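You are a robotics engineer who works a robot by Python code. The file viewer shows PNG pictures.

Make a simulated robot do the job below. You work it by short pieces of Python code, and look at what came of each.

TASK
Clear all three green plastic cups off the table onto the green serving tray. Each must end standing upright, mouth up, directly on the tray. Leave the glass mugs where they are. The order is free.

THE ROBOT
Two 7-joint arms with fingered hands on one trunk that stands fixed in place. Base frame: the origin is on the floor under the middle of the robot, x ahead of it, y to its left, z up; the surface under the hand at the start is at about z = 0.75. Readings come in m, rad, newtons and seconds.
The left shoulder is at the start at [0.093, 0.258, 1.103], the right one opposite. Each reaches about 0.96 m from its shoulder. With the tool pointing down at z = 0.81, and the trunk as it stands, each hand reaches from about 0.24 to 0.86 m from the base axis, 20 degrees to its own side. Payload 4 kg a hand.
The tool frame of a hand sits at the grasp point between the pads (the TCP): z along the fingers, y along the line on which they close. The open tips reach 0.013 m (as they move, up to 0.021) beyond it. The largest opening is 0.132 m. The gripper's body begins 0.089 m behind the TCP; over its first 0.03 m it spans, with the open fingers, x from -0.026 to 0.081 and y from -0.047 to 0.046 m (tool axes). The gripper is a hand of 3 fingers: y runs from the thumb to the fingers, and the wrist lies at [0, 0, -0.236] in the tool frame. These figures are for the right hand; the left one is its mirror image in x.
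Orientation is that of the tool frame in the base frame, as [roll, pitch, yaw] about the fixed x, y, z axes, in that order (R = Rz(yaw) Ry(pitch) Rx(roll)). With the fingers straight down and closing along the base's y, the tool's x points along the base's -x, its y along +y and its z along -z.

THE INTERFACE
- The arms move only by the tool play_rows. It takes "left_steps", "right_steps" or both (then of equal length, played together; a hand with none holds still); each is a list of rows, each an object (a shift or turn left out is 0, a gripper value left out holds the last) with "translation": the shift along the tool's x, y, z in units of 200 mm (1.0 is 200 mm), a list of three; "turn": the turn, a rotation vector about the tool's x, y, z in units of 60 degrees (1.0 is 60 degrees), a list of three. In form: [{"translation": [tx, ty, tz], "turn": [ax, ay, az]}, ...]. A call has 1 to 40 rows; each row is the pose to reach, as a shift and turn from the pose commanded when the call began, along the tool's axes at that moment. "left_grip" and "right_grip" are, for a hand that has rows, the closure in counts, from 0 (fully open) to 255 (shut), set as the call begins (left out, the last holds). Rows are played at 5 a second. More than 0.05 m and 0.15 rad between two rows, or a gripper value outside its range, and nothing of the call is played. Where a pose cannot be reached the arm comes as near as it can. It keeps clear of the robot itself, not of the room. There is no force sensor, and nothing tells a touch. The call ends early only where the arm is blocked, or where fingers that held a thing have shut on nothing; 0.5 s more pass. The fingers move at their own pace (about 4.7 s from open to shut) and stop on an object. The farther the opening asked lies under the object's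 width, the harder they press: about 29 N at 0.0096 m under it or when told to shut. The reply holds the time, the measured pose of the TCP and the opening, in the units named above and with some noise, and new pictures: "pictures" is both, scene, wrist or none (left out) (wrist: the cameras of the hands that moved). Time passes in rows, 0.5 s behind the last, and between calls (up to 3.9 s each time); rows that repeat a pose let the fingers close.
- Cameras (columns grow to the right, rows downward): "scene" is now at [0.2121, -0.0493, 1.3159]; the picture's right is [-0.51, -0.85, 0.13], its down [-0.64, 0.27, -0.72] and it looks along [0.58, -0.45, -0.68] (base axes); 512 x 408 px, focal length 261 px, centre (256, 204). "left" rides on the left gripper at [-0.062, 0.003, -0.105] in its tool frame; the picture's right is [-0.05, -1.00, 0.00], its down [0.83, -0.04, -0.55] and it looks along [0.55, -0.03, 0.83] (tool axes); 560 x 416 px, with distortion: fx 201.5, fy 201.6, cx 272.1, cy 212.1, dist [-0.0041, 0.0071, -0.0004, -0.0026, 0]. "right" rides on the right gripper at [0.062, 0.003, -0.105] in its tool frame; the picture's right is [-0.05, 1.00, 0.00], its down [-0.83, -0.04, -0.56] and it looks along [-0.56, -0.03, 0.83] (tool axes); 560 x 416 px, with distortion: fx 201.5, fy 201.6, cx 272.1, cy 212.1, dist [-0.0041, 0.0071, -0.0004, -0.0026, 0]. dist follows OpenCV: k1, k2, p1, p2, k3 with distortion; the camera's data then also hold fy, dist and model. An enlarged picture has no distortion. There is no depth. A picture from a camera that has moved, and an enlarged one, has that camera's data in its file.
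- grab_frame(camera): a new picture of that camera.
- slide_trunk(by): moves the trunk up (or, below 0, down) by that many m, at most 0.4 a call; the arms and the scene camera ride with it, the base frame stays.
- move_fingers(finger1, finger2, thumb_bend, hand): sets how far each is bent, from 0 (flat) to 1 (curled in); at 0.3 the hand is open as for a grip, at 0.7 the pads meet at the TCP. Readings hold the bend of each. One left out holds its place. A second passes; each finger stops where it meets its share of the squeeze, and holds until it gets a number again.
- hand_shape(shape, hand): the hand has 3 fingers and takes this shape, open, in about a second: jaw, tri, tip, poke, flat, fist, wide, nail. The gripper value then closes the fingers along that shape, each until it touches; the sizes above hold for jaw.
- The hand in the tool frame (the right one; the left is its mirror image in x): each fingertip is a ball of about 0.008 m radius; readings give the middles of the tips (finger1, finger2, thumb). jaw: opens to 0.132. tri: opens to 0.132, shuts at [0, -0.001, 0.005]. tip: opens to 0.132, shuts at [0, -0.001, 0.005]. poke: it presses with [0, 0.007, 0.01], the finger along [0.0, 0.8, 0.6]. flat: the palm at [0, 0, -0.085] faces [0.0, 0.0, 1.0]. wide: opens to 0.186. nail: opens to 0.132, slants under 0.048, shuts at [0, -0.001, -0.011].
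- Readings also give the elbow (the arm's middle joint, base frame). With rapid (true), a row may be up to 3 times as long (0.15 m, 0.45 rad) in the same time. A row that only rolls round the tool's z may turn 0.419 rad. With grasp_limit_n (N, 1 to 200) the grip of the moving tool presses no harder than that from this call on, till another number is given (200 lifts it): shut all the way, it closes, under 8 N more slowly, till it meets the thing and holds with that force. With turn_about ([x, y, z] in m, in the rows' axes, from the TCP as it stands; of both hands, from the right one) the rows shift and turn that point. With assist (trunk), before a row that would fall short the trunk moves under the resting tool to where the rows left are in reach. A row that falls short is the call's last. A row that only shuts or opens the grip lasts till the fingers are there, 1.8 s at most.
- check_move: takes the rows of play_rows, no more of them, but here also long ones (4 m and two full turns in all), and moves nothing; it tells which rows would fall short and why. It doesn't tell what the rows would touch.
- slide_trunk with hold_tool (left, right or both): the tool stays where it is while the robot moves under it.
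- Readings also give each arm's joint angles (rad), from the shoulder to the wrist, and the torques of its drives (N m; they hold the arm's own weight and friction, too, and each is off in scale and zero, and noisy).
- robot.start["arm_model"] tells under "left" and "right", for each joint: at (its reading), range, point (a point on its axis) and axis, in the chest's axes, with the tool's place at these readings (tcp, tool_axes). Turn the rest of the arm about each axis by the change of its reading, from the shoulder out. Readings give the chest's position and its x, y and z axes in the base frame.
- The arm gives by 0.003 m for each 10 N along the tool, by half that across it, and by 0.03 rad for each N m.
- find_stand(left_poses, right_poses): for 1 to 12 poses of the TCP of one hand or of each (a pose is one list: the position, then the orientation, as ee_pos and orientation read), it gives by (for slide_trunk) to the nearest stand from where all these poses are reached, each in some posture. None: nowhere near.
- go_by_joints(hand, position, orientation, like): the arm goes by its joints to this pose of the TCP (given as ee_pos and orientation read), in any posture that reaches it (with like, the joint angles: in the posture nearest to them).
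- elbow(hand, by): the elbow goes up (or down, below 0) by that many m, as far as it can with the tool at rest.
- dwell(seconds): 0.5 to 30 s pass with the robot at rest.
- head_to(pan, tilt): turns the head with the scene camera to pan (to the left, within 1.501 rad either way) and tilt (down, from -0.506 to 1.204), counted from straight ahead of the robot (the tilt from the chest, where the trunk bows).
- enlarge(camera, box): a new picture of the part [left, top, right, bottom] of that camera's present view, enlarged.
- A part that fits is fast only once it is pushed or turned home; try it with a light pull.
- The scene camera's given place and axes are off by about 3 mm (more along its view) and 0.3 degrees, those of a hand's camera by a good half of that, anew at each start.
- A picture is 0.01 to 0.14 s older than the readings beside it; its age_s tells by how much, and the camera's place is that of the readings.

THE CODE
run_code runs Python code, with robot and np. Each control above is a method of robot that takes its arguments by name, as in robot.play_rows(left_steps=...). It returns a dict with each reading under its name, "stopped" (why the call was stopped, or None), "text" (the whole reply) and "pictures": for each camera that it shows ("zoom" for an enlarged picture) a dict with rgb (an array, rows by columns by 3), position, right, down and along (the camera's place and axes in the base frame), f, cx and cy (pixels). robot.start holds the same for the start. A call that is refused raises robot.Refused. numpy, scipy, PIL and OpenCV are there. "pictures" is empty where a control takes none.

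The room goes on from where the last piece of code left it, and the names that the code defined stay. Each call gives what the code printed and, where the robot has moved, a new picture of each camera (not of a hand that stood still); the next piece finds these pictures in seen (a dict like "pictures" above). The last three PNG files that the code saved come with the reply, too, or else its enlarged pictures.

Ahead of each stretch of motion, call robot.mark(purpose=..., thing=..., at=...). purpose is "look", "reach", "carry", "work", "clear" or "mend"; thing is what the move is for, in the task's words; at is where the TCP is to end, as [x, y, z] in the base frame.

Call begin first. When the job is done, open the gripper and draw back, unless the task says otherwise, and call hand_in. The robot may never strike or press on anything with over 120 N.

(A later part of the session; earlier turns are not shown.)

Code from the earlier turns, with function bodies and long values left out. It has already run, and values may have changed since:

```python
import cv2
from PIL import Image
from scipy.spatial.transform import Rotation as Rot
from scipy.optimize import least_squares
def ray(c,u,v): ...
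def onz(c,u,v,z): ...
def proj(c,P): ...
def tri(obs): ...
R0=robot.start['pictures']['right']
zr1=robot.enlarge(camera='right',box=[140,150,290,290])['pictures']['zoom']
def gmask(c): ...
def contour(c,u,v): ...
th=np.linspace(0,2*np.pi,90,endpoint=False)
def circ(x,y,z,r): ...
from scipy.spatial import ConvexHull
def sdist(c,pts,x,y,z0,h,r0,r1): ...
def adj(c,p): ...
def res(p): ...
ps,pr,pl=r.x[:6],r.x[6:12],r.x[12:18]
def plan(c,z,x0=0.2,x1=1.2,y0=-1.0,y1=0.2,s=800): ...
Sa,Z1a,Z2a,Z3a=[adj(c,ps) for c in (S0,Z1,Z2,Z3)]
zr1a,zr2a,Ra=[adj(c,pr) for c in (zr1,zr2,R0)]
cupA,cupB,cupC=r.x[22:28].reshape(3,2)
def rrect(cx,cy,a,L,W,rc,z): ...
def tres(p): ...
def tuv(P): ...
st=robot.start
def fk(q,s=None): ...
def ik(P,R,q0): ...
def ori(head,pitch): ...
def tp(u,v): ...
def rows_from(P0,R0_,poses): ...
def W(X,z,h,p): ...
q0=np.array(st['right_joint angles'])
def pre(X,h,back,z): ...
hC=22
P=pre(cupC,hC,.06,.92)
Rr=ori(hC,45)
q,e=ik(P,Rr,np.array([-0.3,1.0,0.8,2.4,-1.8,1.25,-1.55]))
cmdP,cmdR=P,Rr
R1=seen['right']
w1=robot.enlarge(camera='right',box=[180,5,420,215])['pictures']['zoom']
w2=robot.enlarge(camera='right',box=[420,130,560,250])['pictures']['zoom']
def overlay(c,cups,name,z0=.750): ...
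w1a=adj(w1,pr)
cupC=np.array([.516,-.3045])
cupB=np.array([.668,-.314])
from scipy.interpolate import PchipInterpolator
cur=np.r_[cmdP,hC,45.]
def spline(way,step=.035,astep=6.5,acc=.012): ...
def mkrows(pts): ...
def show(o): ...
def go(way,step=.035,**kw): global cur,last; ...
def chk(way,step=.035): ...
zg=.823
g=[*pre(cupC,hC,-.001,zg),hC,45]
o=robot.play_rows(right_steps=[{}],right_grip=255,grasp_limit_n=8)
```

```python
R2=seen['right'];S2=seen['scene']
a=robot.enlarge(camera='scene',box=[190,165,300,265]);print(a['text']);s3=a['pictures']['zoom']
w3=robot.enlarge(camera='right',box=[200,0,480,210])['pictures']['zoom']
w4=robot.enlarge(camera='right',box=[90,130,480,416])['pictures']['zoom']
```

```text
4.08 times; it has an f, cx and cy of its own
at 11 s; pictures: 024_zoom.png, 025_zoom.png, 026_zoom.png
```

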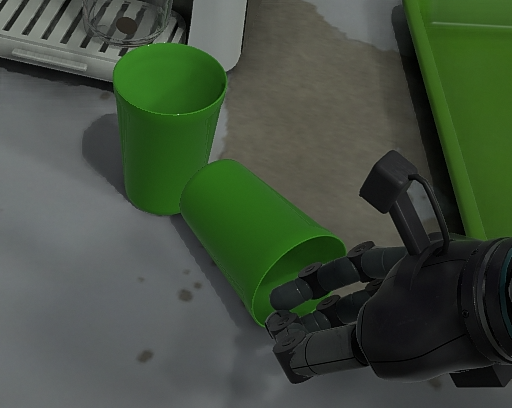

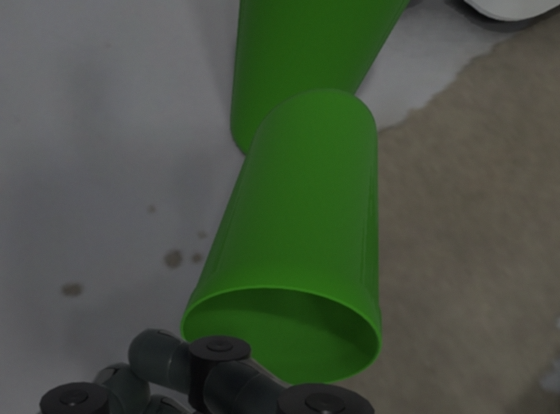

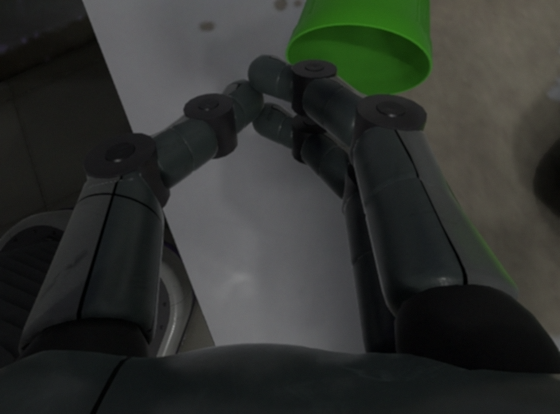

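```python
def toolcam(c,o):
    P=np.array(o['right_ee_pos']);R=Rot.from_euler('xyz',o['right_orientation']).as_matrix()
    c=dict(c);c['position']=R.T@(c['position']-P)
    for k in('right','down','along'):c[k]=R.T@c[k]
    return c
TC=toolcam(R0,st);print(TC['position'],TC['right'],TC['down'],TC['along'])
def onx(c,u,v,x):
    d=ray(c,u,v);return c['position']+d*(x-c['position'][0])/d[0]
for n,u,v,x in[('open th PIP',122,250,.011),('open th DIP',133,209,.01),('open f1 PIP',440,216,.024),('open f1 DIP',417,177,.022),('shut th PIP',176,238,.011),('shut th DIP',235,203,.01),('shut f1 PIP',363,206,.024),('shut f1 DIP',311,177,.022)]:
    print(n,onx(TC,u,v,x))
print(proj(TC,np.array(st['right_fingertips'])),proj(TC,np.array(o['right_fingertips'])))
sl=robot.enlarge(camera='scene',box=[0,60,160,190])['pictures']['zoom']
LP=np.array(st['left_ee_pos']);LR=Rot.from_euler('xyz',st['left_orientation']).as_matrix()
def rect(c,x):
    ys=np.arange(-.11,.11,.0004);zs=np.arange(-.13,.03,.0004);Y,Z=np.meshgrid(ys,zs)
    uv=proj(c,np.stack([0*Y.ravel()+x,Y.ravel(),Z.ravel()],1)@LR.T+LP).astype(np.float32).reshape(*Y.shape,2)
    im=np.clip(cv2.remap(c['rgb'],uv[...,0],uv[...,1],cv2.INTER_CUBIC)*2.2,0,255).astype(np.uint8)
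    for y in np.arange(-.1,.11,.02): cv2.line(im,(int((y+.11)/.0004),0),(int((y+.11)/.0004),400),(255,255,0),1);cv2.putText(im,'%.2f'%y,(int((y+.11)/.0004),10),0,.35,(255,0,0))
    for z in np.arange(-.12,.03,.02): cv2.line(im,(0,int((z+.13)/.0004)),(550,int((z+.13)/.0004)),(255,255,0),1);cv2.putText(im,'%.2f'%z,(0,int((z+.13)/.0004)),0,.35,(255,0,0))
    return im
Image.fromarray(np.hstack([rect(adj(sl,ps),.011),rect(adj(sl,ps),.023)])).save('hand.png')
# cups now
def conepts(B,a,h=.1064,r0=.0268,r1=.038):
    a=a/np.linalg.norm(a);e1=np.cross(a,[.3,.5,.8]);e1/=np.linalg.norm(e1);e2=np.cross(a,e1)
    ring=np.outer(np.cos(th),e1)+np.outer(np.sin(th),e2)
    return np.vstack([B+r0*ring,B+h*a+r1*ring])
def sd2(c,pts,B,a):
    H=ConvexHull(proj(c,conepts(B,a))).equations
    return (pts@H[:,:2].T+H[:,2]).max(1)
al=np.arctan((.038-.0268)/.1064)
def lying(p): return np.array([p[0],p[1],.75+.0268*np.cos(al)]),np.array([np.cos(p[2])*np.cos(al),np.sin(p[2])*np.cos(al),np.sin(al)])
lob=[(w3,np.array([[182,325],[205,262],[235,185],[260,125],[290,96],[330,88],[365,102],[377,130],[378,220],[381,330],[370,365],[340,380],[300,384]])),
(adj(s3,ps),np.array([[180,205],[190,180],[225,159],[280,196],[343,240],[215,260],[252,315]]))]
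s=least_squares(lambda p:np.concatenate([sd2(c,q,*lying(p)) for c,q in lob]),[.64,-.31,np.pi]);print(s.x,np.degrees(s.x[2]),s.fun,lying(s.x));lyC=s.x
bob=[(w3,np.array([[240,5],[235,80],[231,135],[243,154],[357,88],[380,47],[403,7]])),(adj(s3,ps),np.array([[112,77],[130,50],[165,43],[205,53],[227,80],[215,130],[120,150],[126,198],[160,214]]))]
s=least_squares(lambda p:np.concatenate([sd2(c,q,np.r_[p,.75],np.array([0,0,1.])) for c,q in bob]),cupB);print(s.x,s.fun);cupB=s.x
```

```text
[ 0.0642  0.0029 -0.1057] [-0.0543  0.9985  0.    ] [-0.83   -0.0451 -0.556 ] [-0.5552 -0.0302  0.8311]
open th PIP [ 0.011  -0.0588 -0.0481]
open th DIP [ 0.01   -0.0738 -0.0157]
open f1 PIP [ 0.024   0.0554 -0.0523]
open f1 DIP [ 0.022   0.0686 -0.0186]
shut th PIP [ 0.011  -0.0398 -0.0422]
shut th DIP [ 0.01   -0.0197 -0.0143]
shut f1 PIP [ 0.024   0.0336 -0.0443]
shut f1 DIP [ 0.022   0.02   -0.0127]
[[395.9036 176.9531]
 [385.9374 209.0877]
 [156.3749 205.8249]] [[277.4537 181.1659]
 [278.7193 213.7048]
 [261.726  201.469 ]]
[ 0.6657 -0.3334  3.2234] 184.6863617032069 [-2.2916 -1.1203  0.2121  0.0607 -0.608  -1.8728 -0.0015  0.9168 -0.8579
 -1.2499 -0.2575 -0.0873 -1.7113  0.7327  0.0722  0.1533 -2.0759  0.2847
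 -0.1615  0.6118] (array([ 0.6657, -0.3334,  0.7767]), array([-0.9912, -0.0813,  0.1047]))
[ 0.7048 -0.3142] [-1.6294 -1.8299  1.1133  2.2067  1.8045  0.5606 -0.1712  0.9412  0.7781
 -0.6298 -1.1426 -0.2056 -0.5932  1.549   2.4222 -1.3975]
at 11 s; pictures: hand.png
```

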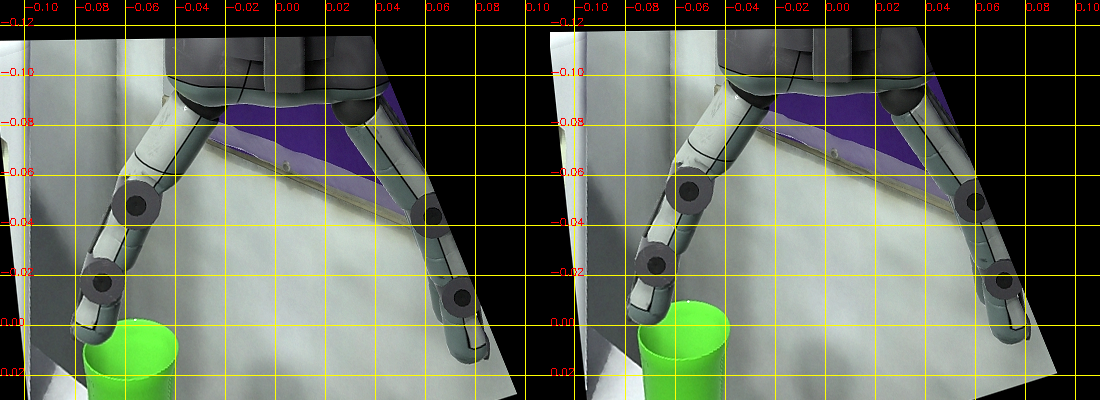

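```python
def ori3(h,p,r=0): return ori(h,p)@Rot.from_euler('z',r,degrees=True).as_matrix()
cur=np.r_[cur,0.]
def spline(way,step=.035,astep=7.8,acc=.012,start=None):
    w=np.array([cur if start is None else start]+[np.r_[a,0][:6] for a in way],float)
    sc=np.array([1,1,1]+[step/astep]*3)
    t=np.r_[0,np.cumsum(np.linalg.norm(np.diff(w,axis=0)*sc,axis=1))]
    d=PchipInterpolator(t,w)(np.linspace(0,t[-1],400))
    Rs=Rot.from_matrix([ori3(*a[3:]) for a in d]);da=np.degrees((Rs[:-1].inv()*Rs[1:]).magnitude())
    s=np.r_[0,np.cumsum(np.maximum(np.linalg.norm(np.diff(d[:,:3],axis=0),axis=1),da*step/astep))]
    n=2
    while True:
        k=np.arange(n);v=np.minimum(step,np.minimum((k+.6)*acc,(n-k-.6)*acc*.7))
        if v.sum()>=s[-1]:break
        n+=1
    ss=np.cumsum(v)*s[-1]/v.sum()
    return np.stack([np.interp(ss,s,d[:,i]) for i in range(6)],1)
def mkrows(pts): return rows_from(cur[:3],ori3(*cur[3:]),[(np.array(p[:3]),ori3(*p[3:])) for p in pts])
way=[[.52,-.31,.875,18,37,35],[.55,-.325,.905,12,26,100],[.587,-.34,.865,4.7,12,180]]
pC=tp(.075,-.03)
print(robot.check_move(right_steps=mkrows(way+[[.607,-.338,.771,4.7,12,180],[.6,-.35,.88,4.7,15,170],[.62,-.5,.92,-10,45,90],[*pC,.88,-28,72,0],[*pC,.81,-28,72,0]]))['text'])
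chk(way)
```

```text
every row is in reach
right fingertips at the last pose, as now bent (base frame): [[0.683, -0.719, 0.82], [0.677, -0.715, 0.797], [0.683, -0.707, 0.809]]
29 every row is in reach
right fingertips at the last pose, as now bent (base frame): [[0.576, -0.338, 0.858], [0.599, -0.336, 0.863], [0.588, -0.347, 0.862]]
at 11 s; pictures: scene
```

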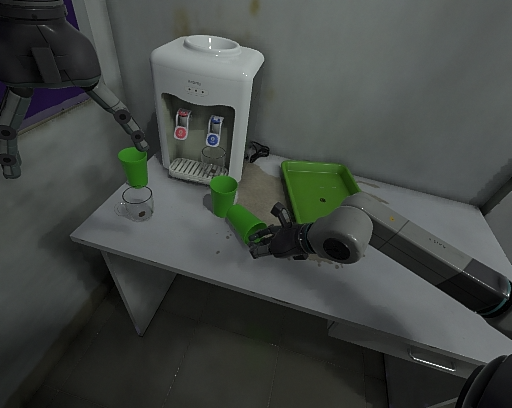

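```python
robot.mark(purpose='mend',thing='fallen green plastic cup',at=[.607,-.338,.771])
go(way,right_grip=45)
```

```text
stopped: None
  time 17.3
  right_ee_pos [0.5861, -0.3398, 0.8663]
  right_orientation [3.141, 0.204, -3.06]
  right_gripper_width 0.1072
  right_bend [0.37, 0.37, 0.38]
  right_fingertips [[0.0112, 0.0629, 0.0046], [-0.0126, 0.0615, 0.0067], [-0.0004, -0.064, 0.0038]]
  right_joint angles [0.93, 0.974, -0.41, 1.817, -2.049, 1.805, 1.939]
  right_joint torques [20.76, 10.67, 11.84, 5.48, 0.75, -0.06, -0.01]
  right_elbow [0.238, -0.5315, 0.9656]
  chest position [0.0609, -0.0026, 1.111]
at 17 s; pictures: scene, right
```

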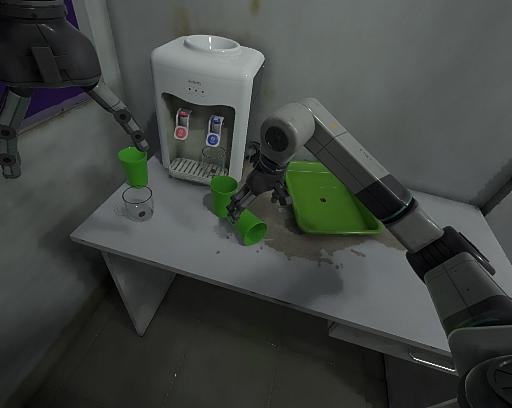

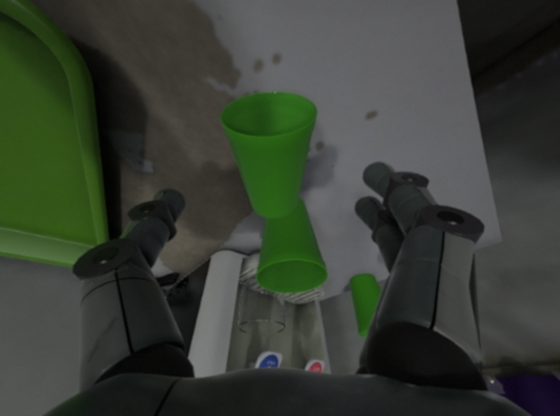

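```python
R3=seen['right'];S3=seen['scene']
w5=robot.enlarge(camera='right',box=[180,45,400,230])['pictures']['zoom']
w6=robot.enlarge(camera='right',box=[190,200,420,380])['pictures']['zoom']
s4=robot.enlarge(camera='scene',box=[195,150,305,260])['pictures']['zoom']
for n,u,v,x in[('th PIP',103,258,.011),('th DIP',145,209,.01),('f1 PIP',451,217,.024),('f1 DIP',411,177,.022)]:
    print(n,onx(TC,u,v,x))
print(proj(TC,np.array(last['right_fingertips'])))
print(tri([(R3,371.5,115),(w3,72,290)]),tri([(R3,320,146),(w3,174,259)]))
```

```text
th PIP [ 0.011  -0.0636 -0.052 ]
th DIP [ 0.01   -0.0671 -0.0162]
f1 PIP [ 0.024   0.0583 -0.0531]
f1 DIP [ 0.022   0.066  -0.0183]
[[377.6387 178.306 ]
 [365.7416 209.9867]
 [172.865  205.4075]]
(array([ 0.5759, -0.2386,  0.7455]), [np.float64(0.0006185439046489319), np.float64(0.0006185439046490126)]) (array([ 0.6089, -0.2849,  0.7481]), [np.float64(0.0007834086326554381), np.float64(0.0007834086326553816)])
at 17 s; pictures: 033_zoom.png, 034_zoom.png, 035_zoom.png
```

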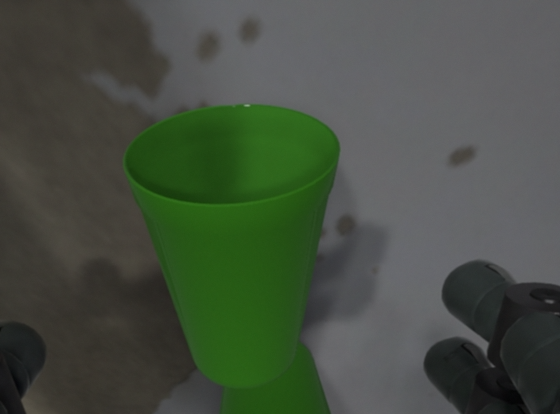

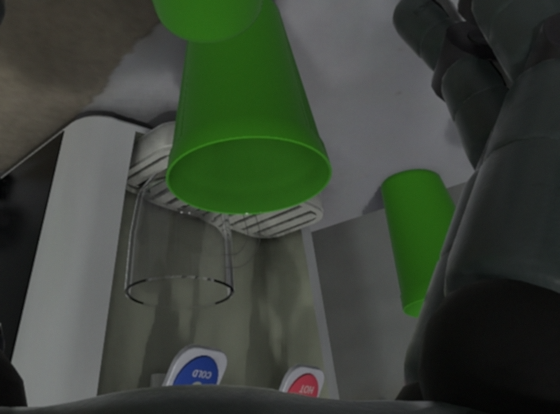

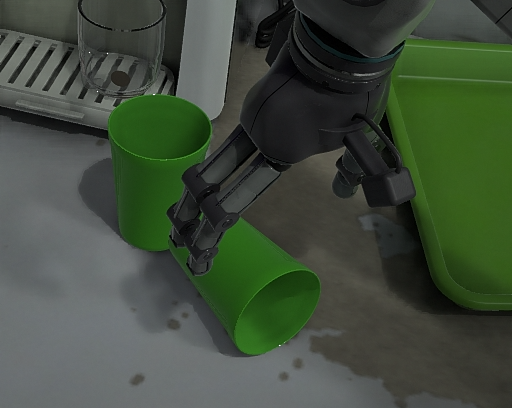

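```python
ct=contour(w5,240,270);ct=ct[ct[:,1]<340];ct=np.vstack([ct[::8],[[200,372],[215,383],[245,389],[275,380]]])
lob2=[(w5,ct),(adj(s4,ps),np.array([[250,226],[290,255],[315,273],[320,292],[305,326],[275,350],[250,355],[236,346],[210,308]]))]+lob
def freec(p): return np.array(p[:3]),np.array([np.cos(p[3])*np.cos(p[4]),np.sin(p[3])*np.cos(p[4]),np.sin(p[4])])
for L in (lob2[:1],lob2):
    s=least_squares(lambda p:np.concatenate([sd2(c,q,*freec(p)) for c,q in L]),[.6657,-.3334,.7767,3.22,.1],loss='soft_l1');print(s.x,np.degrees(s.x[3:]),np.std(s.fun));B_,a_=freec(s.x);print(B_+.062*a_)
```

```text
[ 0.6669 -0.3338  0.7773  3.2255  0.0811] [184.8056   4.6488] 0.7385774500631522
[ 0.6053 -0.339   0.7823]
[ 0.6671 -0.3337  0.7761  3.2264  0.089 ] [184.8587   5.1013] 0.8411791885005764
[ 0.6056 -0.3389  0.7816]
at 17 s; pictures: none, as the robot has not moved
```

```python
go([[.608,-.3385,.770,4.8,12,180]],step=.025,right_grip=72,grasp_limit_n=8)
o=robot.play_rows(right_steps=[{}],right_grip=128,grasp_limit_n=5);show(o)
```

```text
stopped: None
  time 19.0
  right_ee_pos [0.6066, -0.3388, 0.7703]
  right_orientation [-3.141, 0.205, -3.06]
  right_gripper_width 0.0946
  right_bend [0.41, 0.41, 0.41]
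  right_fingertips [[0.0121, 0.0555, 0.0054], [-0.0119, 0.0549, 0.005], [0.0003, -0.0559, 0.0035]]
  right_joint angles [0.826, 0.929, -0.48, 1.717, -2.15, 1.616, 1.892]
  right_joint torques [19.81, 11.87, 12.29, 6.91, 0.83, -0.16, -0.02]
  right_elbow [0.2332, -0.521, 0.9347]
  chest position [0.061, -0.0026, 1.111]
stopped: None
  time 20.5
  right_ee_pos [0.6066, -0.3389, 0.7705]
  right_orientation [3.141, 0.206, -3.059]
  right_gripper_width 0.0667
  right_bend [0.5, 0.5, 0.5]
  right_fingertips [[0.0118, 0.0399, 0.0055], [-0.0123, 0.04, 0.005], [-0.0002, -0.0425, 0.0042]]
  right_joint angles [0.826, 0.93, -0.48, 1.719, -2.15, 1.616, 1.894]
  right_joint torques [20.44, 11.82, 12.28, 6.81, 0.87, -0.1, -0.02]
  right_elbow [0.2332, -0.521, 0.9347]
  chest position [0.061, -0.0026, 1.111]
at 21 s; pictures: scene, right
```

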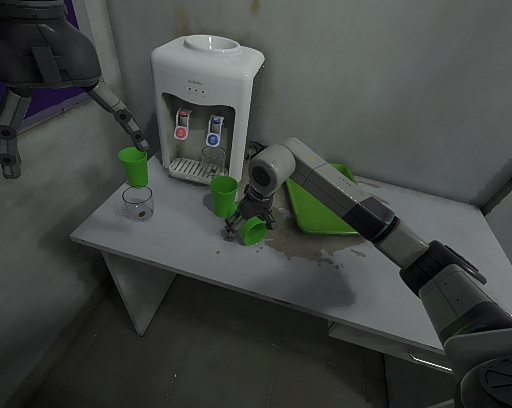

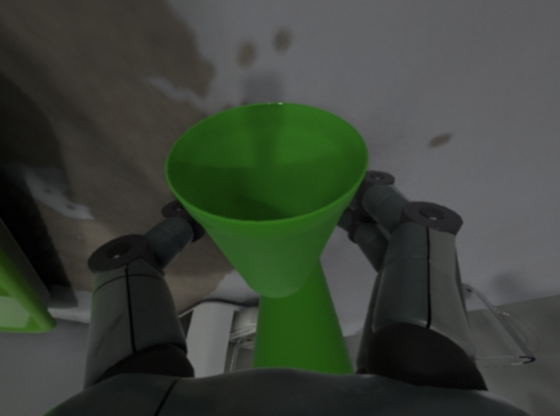

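```python
R4=seen['right']
o=robot.play_rows(right_steps=[{}],right_grip=156,grasp_limit_n=5);show(o)
```

```text
stopped: None
  time 21.6
  right_ee_pos [0.6068, -0.3391, 0.7706]
  right_orientation [3.141, 0.206, -3.059]
  right_gripper_width 0.055
  right_bend [0.54, 0.53, 0.53]
  right_fingertips [[0.0121, 0.0353, 0.0053], [-0.0117, 0.0356, 0.0051], [-0.0004, -0.0367, 0.0042]]
  right_joint angles [0.826, 0.93, -0.478, 1.717, -2.15, 1.616, 1.892]
  right_joint torques [20.73, 12.44, 12.35, 6.87, 0.87, -0.11, 0.0]
  right_elbow [0.2332, -0.521, 0.9347]
  chest position [0.0611, -0.0026, 1.111]
at 22 s; pictures: scene, right
```

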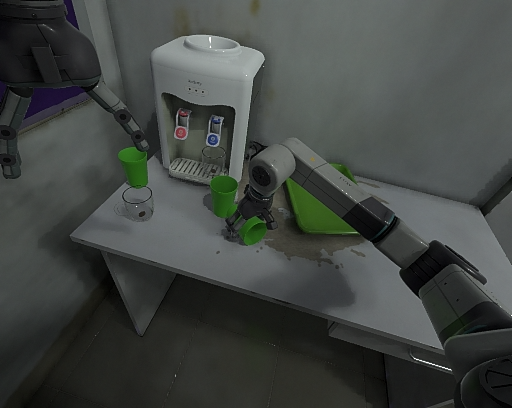

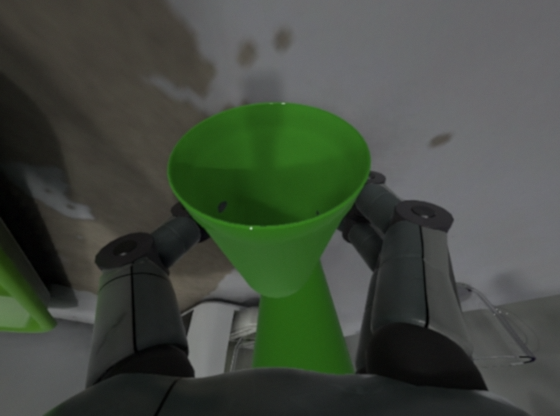

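```python
R5=seen['right']
robot.mark(purpose='mend',thing='fallen green plastic cup',at=[*map(float,pC),.815])
go([[.597,-.342,.81,4.8,12,180],[.585,-.37,.86,3,15,172]],step=.025)
w7=robot.enlarge(camera='right',box=[120,80,420,320])['pictures']['zoom']
s5=robot.enlarge(camera='scene',box=[200,130,320,250])['pictures']['zoom']
```

```text
stopped: None
  time 23.3
  right_ee_pos [0.5833, -0.3707, 0.8588]
  right_orientation [-3.104, 0.256, -2.947]
  right_gripper_width 0.0551
  right_bend [0.54, 0.53, 0.53]
  right_fingertips [[0.0121, 0.0353, 0.0053], [-0.0116, 0.0349, 0.0044], [-0.0004, -0.0367, 0.0042]]
  right_joint angles [0.845, 1.086, -0.37, 1.841, -2.007, 1.681, 1.796]
  right_joint torques [17.99, 13.32, 12.87, 4.88, 0.91, -0.2, -0.06]
  right_elbow [0.2141, -0.5521, 0.9778]
  chest position [0.0609, -0.0028, 1.111]
at 23 s; pictures: scene, right, 042_zoom.png, 043_zoom.png
```

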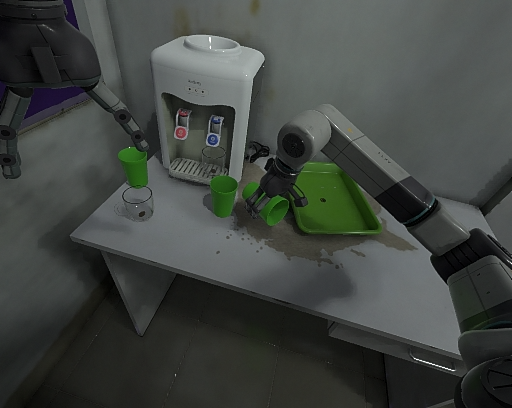

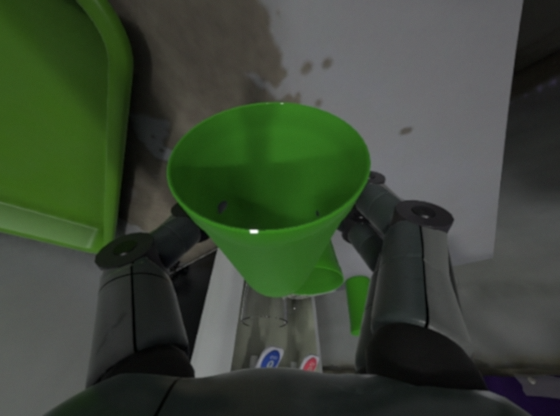

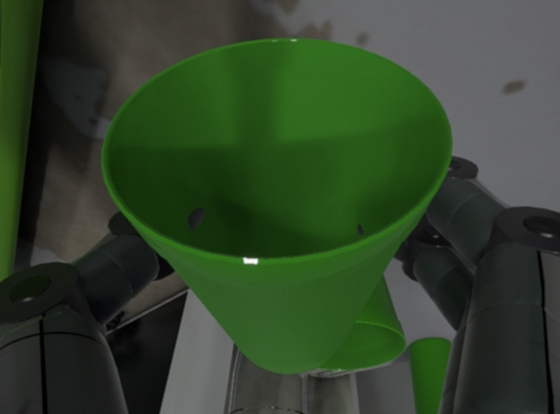

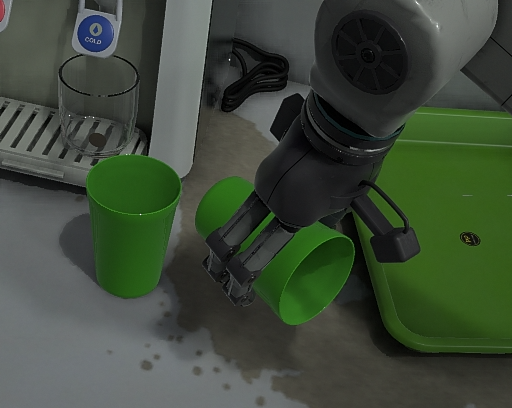

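```python
def inhand(p): 
    a=np.array([1,p[3],p[4]]);return np.array(p[:3]),a/np.linalg.norm(a)
def rimd(c,pts,B,a):
    H=ConvexHull(proj(c,conepts(B,a)[90:])).equations
    return (pts@H[:,:2].T+H[:,2]).max(1)
def fit_hand(c,o,sil,rim,extra=[],p0=[-.06,0,0,0,-.3]):
    t=toolcam(c,o)
    s=least_squares(lambda p:np.concatenate([sd2(t,sil,*inhand(p)),3*rimd(t,np.array(rim,float),*inhand(p))]+[.3*sd2(toolcam(cc,o),np.array(q,float),*inhand(p)) for cc,q in extra]),p0,loss='soft_l1')
    B,a=inhand(s.x);print('base',B,'axis',a,'tilt',np.degrees(np.arctan(s.x[3:])),'axis at x=0',B-a*B[0]/a[0],np.std(s.fun));return B,a
ct=contour(w7,280,150);ct=ct[~((ct[:,0]>310)&(ct[:,1]>265))][::10]
Bh,ah=fit_hand(w7,last,np.vstack([ct,[[335,356],[360,315]]]),[[251,260],[180,244],[330,252]])
im=w7['rgb'].copy()
for u,v in proj(toolcam(w7,last),conepts(Bh,ah)): cv2.circle(im,(int(round(u)),int(round(v))),1,(255,0,0),-1)
Image.fromarray(im).save('ov.png')
for c,rim in((R4,[[252,220]]),(R5,[[251,227]])):
    ct=contour(c,270,150);ct=ct[ct[:,1]<250][::5];fit_hand(c,o,np.vstack([ct,[[275,297]]]),rim)
```

```text
base [-0.0614  0.0011  0.0065] axis [ 0.9478  0.0057 -0.3188] tilt [  0.3459 -18.5915] axis at x=0 [ 0.      0.0015 -0.0141] 1.62086675667692
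base [-0.061   0.0015  0.0062] axis [ 0.954   0.0014 -0.2999] tilt [  0.082 -17.449] axis at x=0 [ 0.      0.0016 -0.013 ] 1.5146114905312729
base [-0.0612  0.0013  0.0073] axis [ 0.9475  0.0096 -0.3196] tilt [  0.5813 -18.6392] axis at x=0 [ 0.      0.0019 -0.0133] 0.9316305109497115
at 23 s; pictures: ov.png
```

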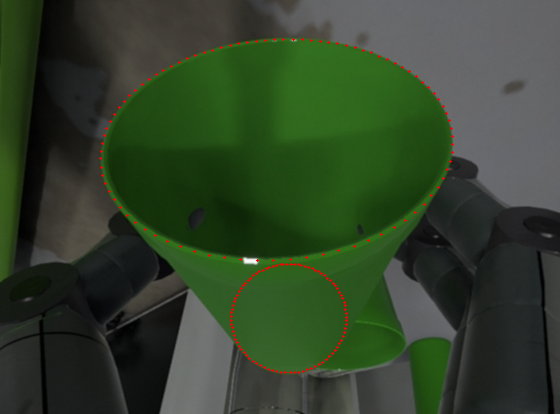

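```python
pC,pB,pA=tp(.088,-.03),tp(0,.038),tp(-.088,-.03)
def place_pose(X,zb,h,B,a):
    p=90+np.degrees(np.arctan2(a[2],a[0]));r_=np.degrees(np.arctan2(a[1],a[0]))
    R=ori3(h,p,-r_);print('axis in base',R@a)
    return [*(np.r_[X,zb]-R@B),h,p,-r_]
hv=place_pose(pC,.785,-30,Bh,ah);print(hv)
way=[[.6,-.47,.905,-8,38,110],[.655,-.63,.9,-22,63,25],hv]
chk(way)
go(way)
w8=robot.enlarge(camera='right',box=[120,80,420,320])['pictures']['zoom']
s6=robot.enlarge(camera='scene',box=[275,125,395,245])['pictures']['zoom']
```

```text
axis in base [ 0. -0.  1.]
[np.float64(0.7011610172583124), np.float64(-0.7231052125480557), np.float64(0.8452900100425536), -30, np.float64(71.40850723129239), np.float64(-0.34591453726436755)]
25 every row is in reach
right fingertips at the last pose, as now bent (base frame): [[0.691, -0.758, 0.855], [0.684, -0.754, 0.833], [0.723, -0.693, 0.844]]
stopped: None
  time 29.4
  right_ee_pos [0.7012, -0.7241, 0.8435]
  right_orientation [3.124, -1.242, -0.507]
  right_gripper_width 0.0551
  right_bend [0.54, 0.53, 0.53]
  right_fingertips [[0.0121, 0.0353, 0.0053], [-0.0119, 0.0358, 0.005], [0.0002, -0.0356, 0.0039]]
  right_joint angles [0.422, 1.321, -0.225, 1.436, -2.84, 0.503, -0.454]
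  right_joint torques [15.76, 24.98, 14.23, 4.13, 0.35, -0.22, -0.07]
  right_elbow [0.1403, -0.5857, 1.0206]
  chest position [0.0597, -0.0027, 1.1129]
at 29 s; pictures: scene, right, 047_zoom.png, 048_zoom.png
```

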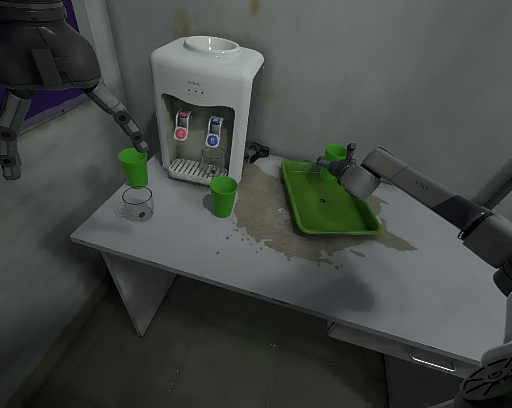

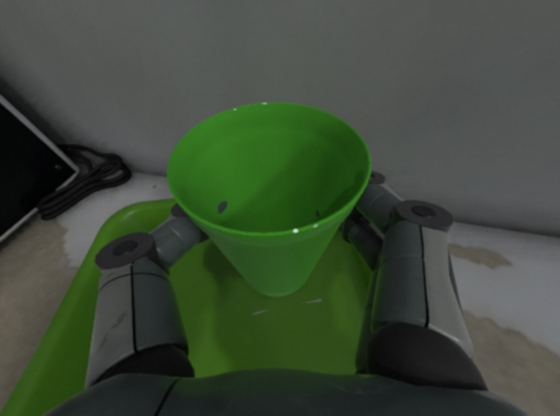

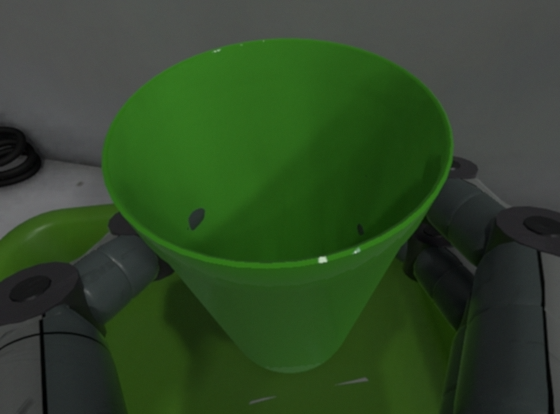

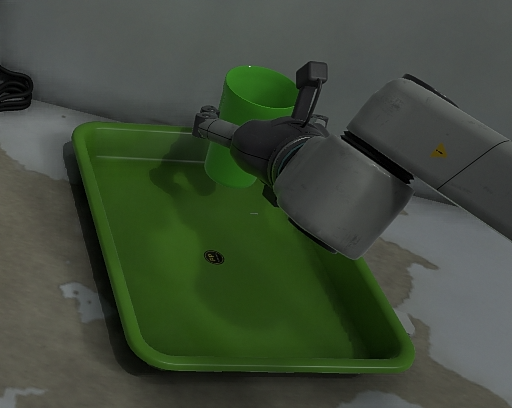

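```python
dn=place_pose(pC,.7535,-30,Bh,ah)
def grasp_pose(X,h,p=63,zc=.818,deep=.015): return [*(np.r_[X,zc]+ori(h,p)[:,2]*deep),h,p,0]
hB=5
gB=grasp_pose(cupB,hB);preB=[*pre(cupB,hB,.075,.875),hB,63,0]
out=[*pre(pC,-30,.075,.865),-28,66,0]
print(robot.check_move(right_steps=mkrows([dn,out,[.59,-.5,.9,-12,63,0],preB,gB]))['text'])
go([dn],step=.012)
w8=robot.enlarge(camera='right',box=[120,80,420,320])['pictures']['zoom']
s6=robot.enlarge(camera='scene',box=[275,125,395,245])['pictures']['zoom']
```

```text
axis in base [ 0. -0.  1.]
every row is in reach
right fingertips at the last pose, as now bent (base frame): [[0.731, -0.347, 0.82], [0.72, -0.349, 0.798], [0.718, -0.277, 0.809]]
stopped: None
  time 30.7
  right_ee_pos [0.7011, -0.7232, 0.8133]
  right_orientation [3.123, -1.241, -0.508]
  right_gripper_width 0.0551
  right_bend [0.54, 0.53, 0.53]
  right_fingertips [[0.0121, 0.0353, 0.0053], [-0.0119, 0.0358, 0.005], [0.0002, -0.0356, 0.0039]]
  right_joint angles [0.323, 1.154, -0.03, 1.401, -2.864, 0.48, -0.634]
  right_joint torques [14.45, 24.76, 14.13, 6.67, 0.35, -0.44, -0.01]
  right_elbow [0.1368, -0.5666, 0.9681]
  chest position [0.0588, -0.0018, 1.1116]
at 31 s; pictures: scene, right, 052_zoom.png, 053_zoom.png
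```

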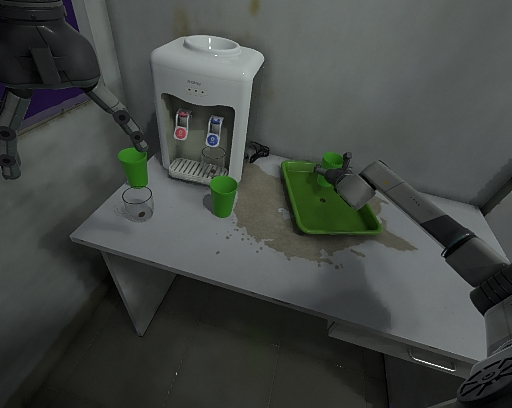

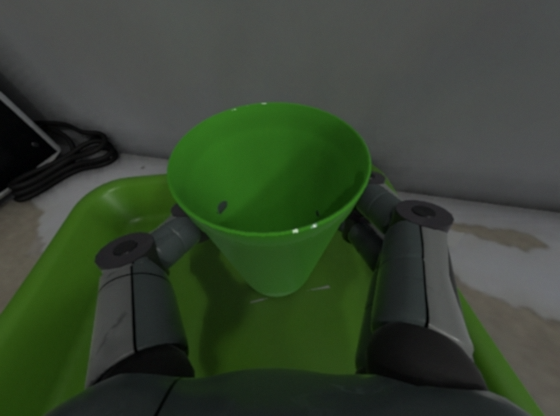

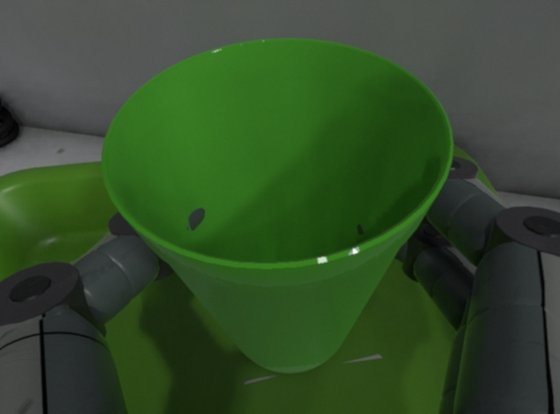

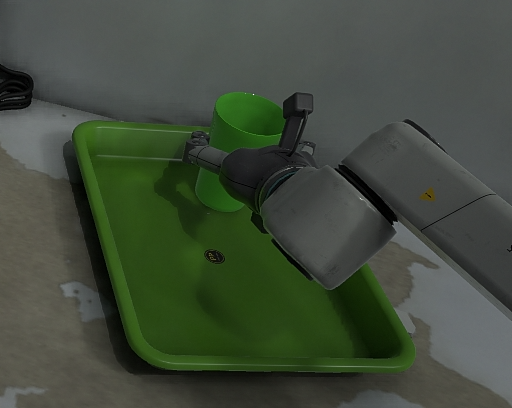

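```python
def cam_at(c,o_from,pos,eul):
    t=toolcam(c,o_from);R=Rot.from_euler('xyz',eul).as_matrix();t['position']=R@t['position']+pos
    for k in('right','down','along'):t[k]=R@t[k]
    return t
wh=cam_at(w8,last,np.array([0.7012,-0.7241,0.8435]),[3.124,-1.242,-0.507])
print(tri([(wh,367,380),(w8,381,357)]),tri([(wh,249,403),(w8,245,383)]))
print(tri([(w8,381,357),(Z3a,269,174),(zr1a,167,259.5)]),tri([(w8,245,383),(Z3a,209,174.5),(zr1a,229,272)]))
Rm=Rot.from_euler('xyz',last['right_orientation']).as_matrix();print(last['right_ee_pos']+Rm@Bh,Rm@ah)
```

```text
(array([ 0.6465, -0.7331,  0.773 ]), [np.float64(3.144771807789615e-05), np.float64(3.1447718077773525e-05)]) (array([ 0.665 , -0.6851,  0.7736]), [np.float64(0.0006673743147315556), np.float64(0.0006673743147317596)])
(array([ 0.6497, -0.7384,  0.7559]), [np.float64(0.0010731876547332025), np.float64(0.0006984831582512516), np.float64(0.0005018618960478229)]) (array([ 0.6708, -0.6848,  0.7543]), [np.float64(0.0010446527430407822), np.float64(0.000642538789485557), np.float64(0.0010734425255941782)])
[ 0.6885 -0.7176  0.7531] [ 0.0047 -0.0024  1.    ]
at 31 s; pictures: none, as the robot has not moved
```

```python
robot.mark(purpose='clear',thing='first green plastic cup',at=[float(a) for a in out[:3]])
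o=robot.play_rows(right_steps=[{}],right_grip=65);show(o)
robot.mark(purpose='reach',thing='middle green plastic cup',at=[float(a) for a in gB[:3]])
go([out,[.59,-.5,.895,-12,63,0],preB],right_grip=55)
w9=robot.enlarge(camera='right',box=[160,40,400,260])['pictures']['zoom']
```

```text
stopped: None
  time 32.4
  right_ee_pos [0.7008, -0.7233, 0.8138]
  right_orientation [3.125, -1.245, -0.508]
  right_gripper_width 0.0971
  right_bend [0.4, 0.4, 0.41]
  right_fingertips [[0.0121, 0.0563, 0.0047], [-0.0118, 0.0568, 0.0055], [0.0002, -0.0576, 0.0033]]
  right_joint angles [0.323, 1.155, -0.03, 1.401, -2.864, 0.48, -0.632]
  right_joint torques [14.54, 24.11, 13.63, 6.16, 0.43, -0.35, -0.03]
  right_elbow [0.1368, -0.5666, 0.9681]
  chest position [0.0584, -0.0017, 1.1117]
stopped: None
  time 37.1
  right_ee_pos [0.6297, -0.3207, 0.8771]
  right_orientation [-3.138, -1.099, 0.084]
  right_gripper_width 0.1009
  right_bend [0.39, 0.39, 0.4]
  right_fingertips [[0.0123, 0.0592, 0.0051], [-0.0117, 0.059, 0.0055], [0.0002, -0.0603, 0.0033]]
  right_joint angles [-0.508, 1.841, 0.527, 2.251, -2.794, 0.714, -0.049]
  right_joint torques [14.15, 12.01, 12.73, 0.59, -0.03, 0.03, -0.01]
  right_elbow [0.185, -0.5832, 1.159]
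  chest position [0.0599, -0.0023, 1.1125]
at 37 s; pictures: scene, right, 057_zoom.png
```

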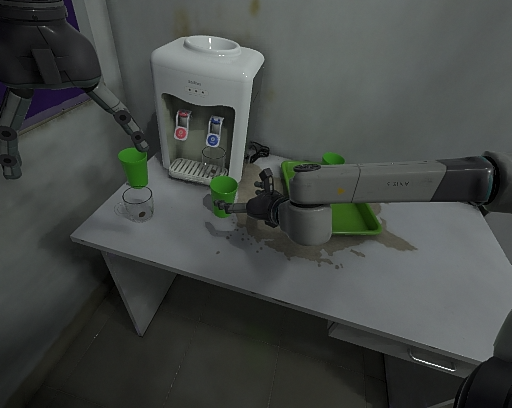

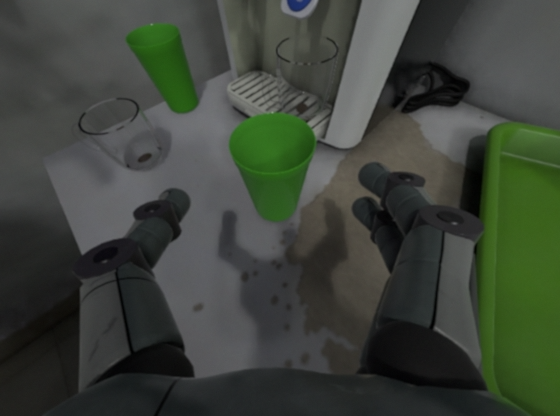

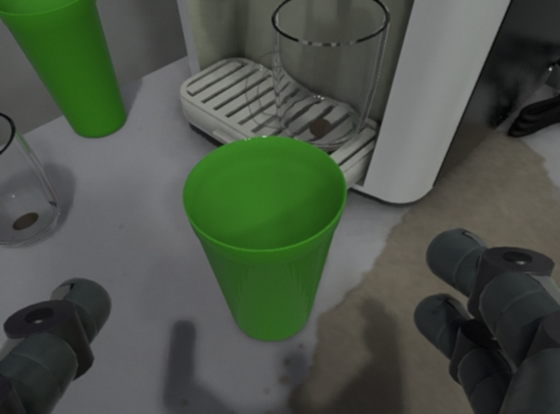

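```python
R6=seen['right']
w10=robot.enlarge(camera='right',box=[50,15,260,180])['pictures']['zoom']
ct=contour(w9,265,260)
s=least_squares(lambda p:sdist(w9,ct[::3],*p,.1064,.0268,.038),[*cupB,.75],loss='soft_l1');print(cupB,s.x,np.std(s.fun));cupB=s.x[:2]
u,v=proj(w10,np.r_[cupA,.8])[0].astype(int);ctA=contour(w10,u,v)
s=least_squares(lambda p:sdist(w10,ctA[::3],*p,.1064,.0268,.038),[*cupA,.75],loss='soft_l1');print(cupA,s.x,np.std(s.fun))
s=least_squares(lambda p:sdist(w10,ctA[::3],*p,.7495,.1064,.0268,.038),[*cupA],loss='soft_l1');print(cupA,s.x,np.std(s.fun))
gB=grasp_pose(cupB,hB)
hvB=grasp_pose(pB,-28,zc=.86);dB=grasp_pose(pB,-28,zc=.822)
print(robot.check_move(right_steps=mkrows([gB,[.69,-.35,.88,0,63,0],hvB,dB]))['text'])
print(robot.check_move(right_steps=mkrows([gB,[.69,-.35,.88,0,63,0],hvB,dB,[*pre(pB,-28,.075,.87),-28,63,0],[.68,-.35,.9,0,63,0],[*pre(cupA,20,.075,.885),20,63,0],grasp_pose(cupA,20)]))['text'])
Image.fromarray(w10['rgb']).save('w10.png')
```

```text
[ 0.7048 -0.3142] [ 0.7052 -0.3133  0.7477] 0.6864346465424541
[ 0.9223 -0.1271] [ 0.9239 -0.1246  0.7471] 0.5952795610042138
[ 0.9223 -0.1271] [ 0.9191 -0.1273] 0.7007575995071721
every row is in reach
right fingertips at the last pose, as now bent (base frame): [[0.633, -0.681, 0.824], [0.623, -0.676, 0.802], [0.683, -0.572, 0.813]]
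right hand would fall short: row 8 (row 8: joint 1, 2 at its end (1 is at the shoulder); short by 0.097 m and 0.0 rad; another posture of the arm reaches the last pose; with assist the robot looks for a place from which the rows are in reach)
right fingertips at the last pose, as now bent (base frame): [[0.964, -0.174, 0.82], [0.954, -0.178, 0.798], [0.917, -0.064, 0.809]]
at 37 s; pictures: scene, w10.png
```

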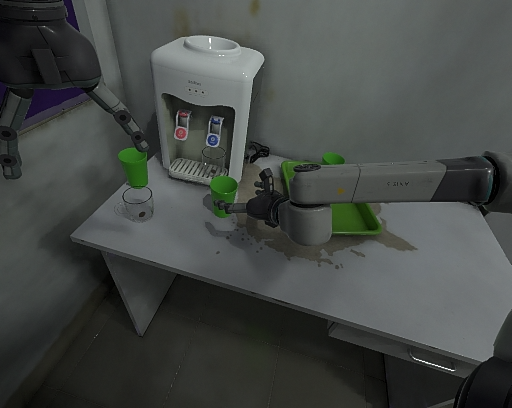

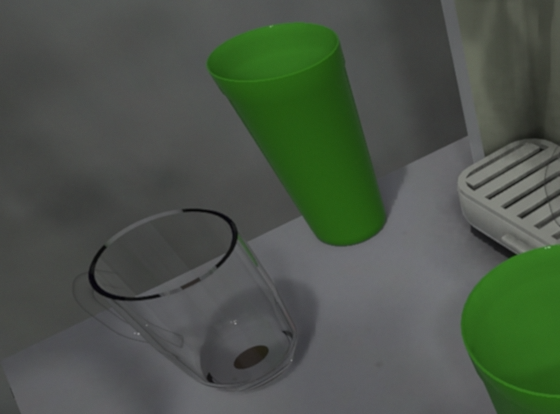

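```python
gB=grasp_pose(cupB,hB,zc=.816)
go([gB],step=.025,right_grip=62,grasp_limit_n=8)
o=robot.play_rows(right_steps=[{}],right_grip=153,grasp_limit_n=5);show(o)
w11=robot.enlarge(camera='right',box=[120,80,420,320])['pictures']['zoom']
```

```text
stopped: None
  time 39.0
  right_ee_pos [0.7191, -0.3123, 0.8114]
  right_orientation [-3.139, -1.086, 0.088]
  right_gripper_width 0.1008
  right_bend [0.4, 0.4, 0.39]
  right_fingertips [[0.0115, 0.0586, 0.0047], [-0.0119, 0.057, 0.0053], [-0.0003, -0.0598, 0.004]]
  right_joint angles [-1.162, 2.021, 1.075, 1.906, -2.864, 0.637, -0.042]
  right_joint torques [21.89, 1.84, 13.42, 1.51, 0.06, 0.05, -0.03]
  right_elbow [0.2655, -0.5506, 1.1124]
  chest position [0.0603, -0.0022, 1.1126]
stopped: None
  time 40.8
  right_ee_pos [0.7191, -0.3124, 0.8115]
  right_orientation [-3.139, -1.086, 0.088]
  right_gripper_width 0.054
  right_bend [0.56, 0.55, 0.52]
  right_fingertips [[0.0116, 0.0305, 0.005], [-0.0121, 0.0328, 0.0047], [-0.0004, -0.0396, 0.0034]]
  right_joint angles [-1.162, 2.019, 1.075, 1.906, -2.864, 0.637, -0.042]
  right_joint torques [21.35, 2.78, 13.54, 1.14, 0.09, -0.04, -0.03]
  right_elbow [0.2655, -0.5506, 1.1124]
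  chest position [0.0603, -0.0022, 1.1126]
at 41 s; pictures: scene, right, 065_zoom.png
```

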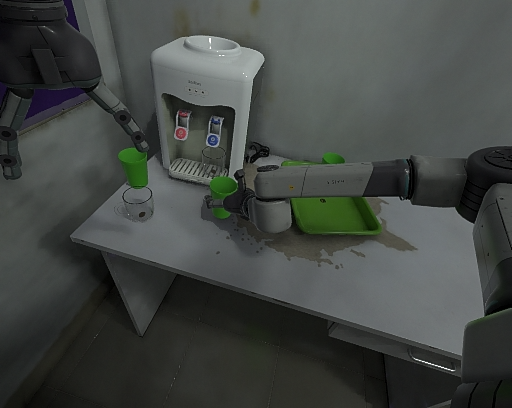

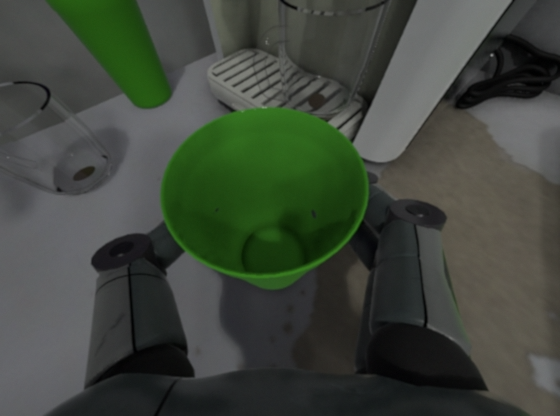

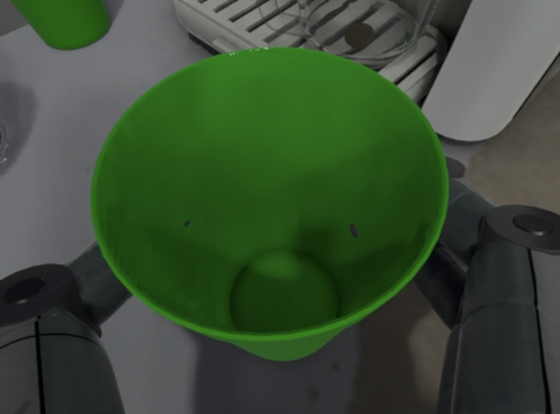

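```python
ct=contour(w11,280,150)[::8]
Bh,ah=fit_hand(w11,o,ct,[[270,342],[220,339],[330,331]],p0=[-.06,0,.015,0,-.5])
Rm=Rot.from_euler('xyz',o['right_orientation']).as_matrix();print(o['right_ee_pos']+Rm@Bh,Rm@ah)
im=w11['rgb'].copy()
for u,v in proj(toolcam(w11,o),conepts(Bh,ah)): cv2.circle(im,(int(round(u)),int(round(v))),1,(255,0,0),-1)
Image.fromarray(im).save('ov.png')
hv=place_pose(pB,.78,-28,Bh,ah);print(hv)
way=[[.705,-.33,.855,3,62,0],[.675,-.44,.885,-10,62,0],[.655,-.57,.88,-24,hv[4],0],hv]
chk(way)
```

```text
base [-0.0627 -0.0026  0.0157] axis [ 0.8807  0.0107 -0.4736] tilt [  0.6987 -28.2686] axis at x=0 [ 0.     -0.0018 -0.0181] 1.1071610509198122
[ 0.7036 -0.3112  0.7487] [-0.0075 -0.0127  0.9999]
axis in base [ 0. -0.  1.]
[np.float64(0.6529292158016672), np.float64(-0.6269397395588734), np.float64(0.8426739946805124), -28, np.float64(61.73141071356643), np.float64(-0.6986869579978863)]
15 every row is in reach
right fingertips at the last pose, as now bent (base frame): [[0.647, -0.659, 0.851], [0.636, -0.656, 0.83], [0.674, -0.594, 0.84]]
at 41 s; pictures: scene, ov.png
```

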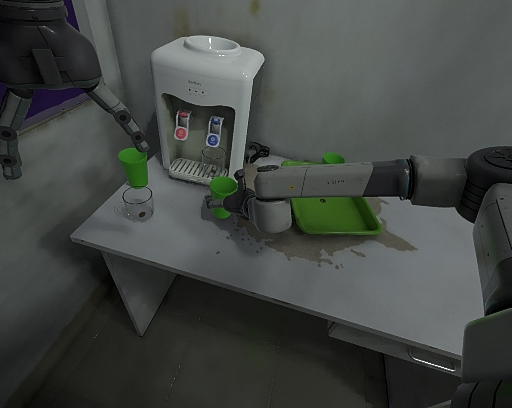

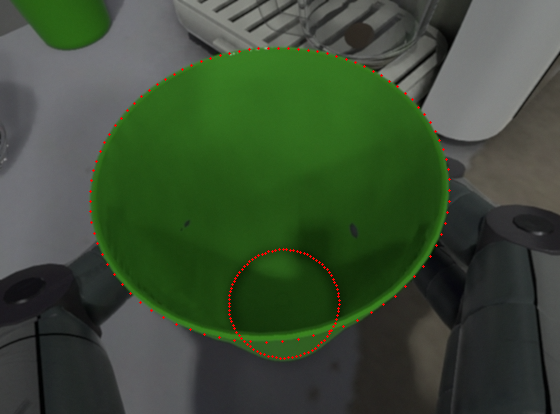

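```python
dn=place_pose(pB,.753,-28,Bh,ah)
robot.mark(purpose='carry',thing='middle green plastic cup',at=[float(a) for a in dn[:3]])
go(way,step=.03,right_grip=160,grasp_limit_n=5)
w12=robot.enlarge(camera='right',box=[120,80,420,320])['pictures']['zoom']
s6=robot.enlarge(camera='scene',box=[275,125,395,245])['pictures']['zoom']
```

```text
axis in base [ 0. -0.  1.]
stopped: None
  time 45.0
  right_ee_pos [0.6525, -0.6259, 0.8442]
  right_orientation [3.123, -1.075, -0.464]
  right_gripper_width 0.0536
  right_bend [0.56, 0.55, 0.52]
  right_fingertips [[0.0116, 0.0305, 0.005], [-0.0121, 0.0328, 0.0047], [-0.0004, -0.0396, 0.0034]]
  right_joint angles [-0.679, 1.557, 0.717, 1.773, -2.667, 0.698, -0.291]
  right_joint torques [13.95, 14.39, 14.86, 1.5, 0.18, -0.12, 0.01]
  right_elbow [0.1191, -0.5971, 1.0957]
  chest position [0.0592, -0.0027, 1.112]
at 45 s; pictures: scene, right, 070_zoom.png, 071_zoom.png
```

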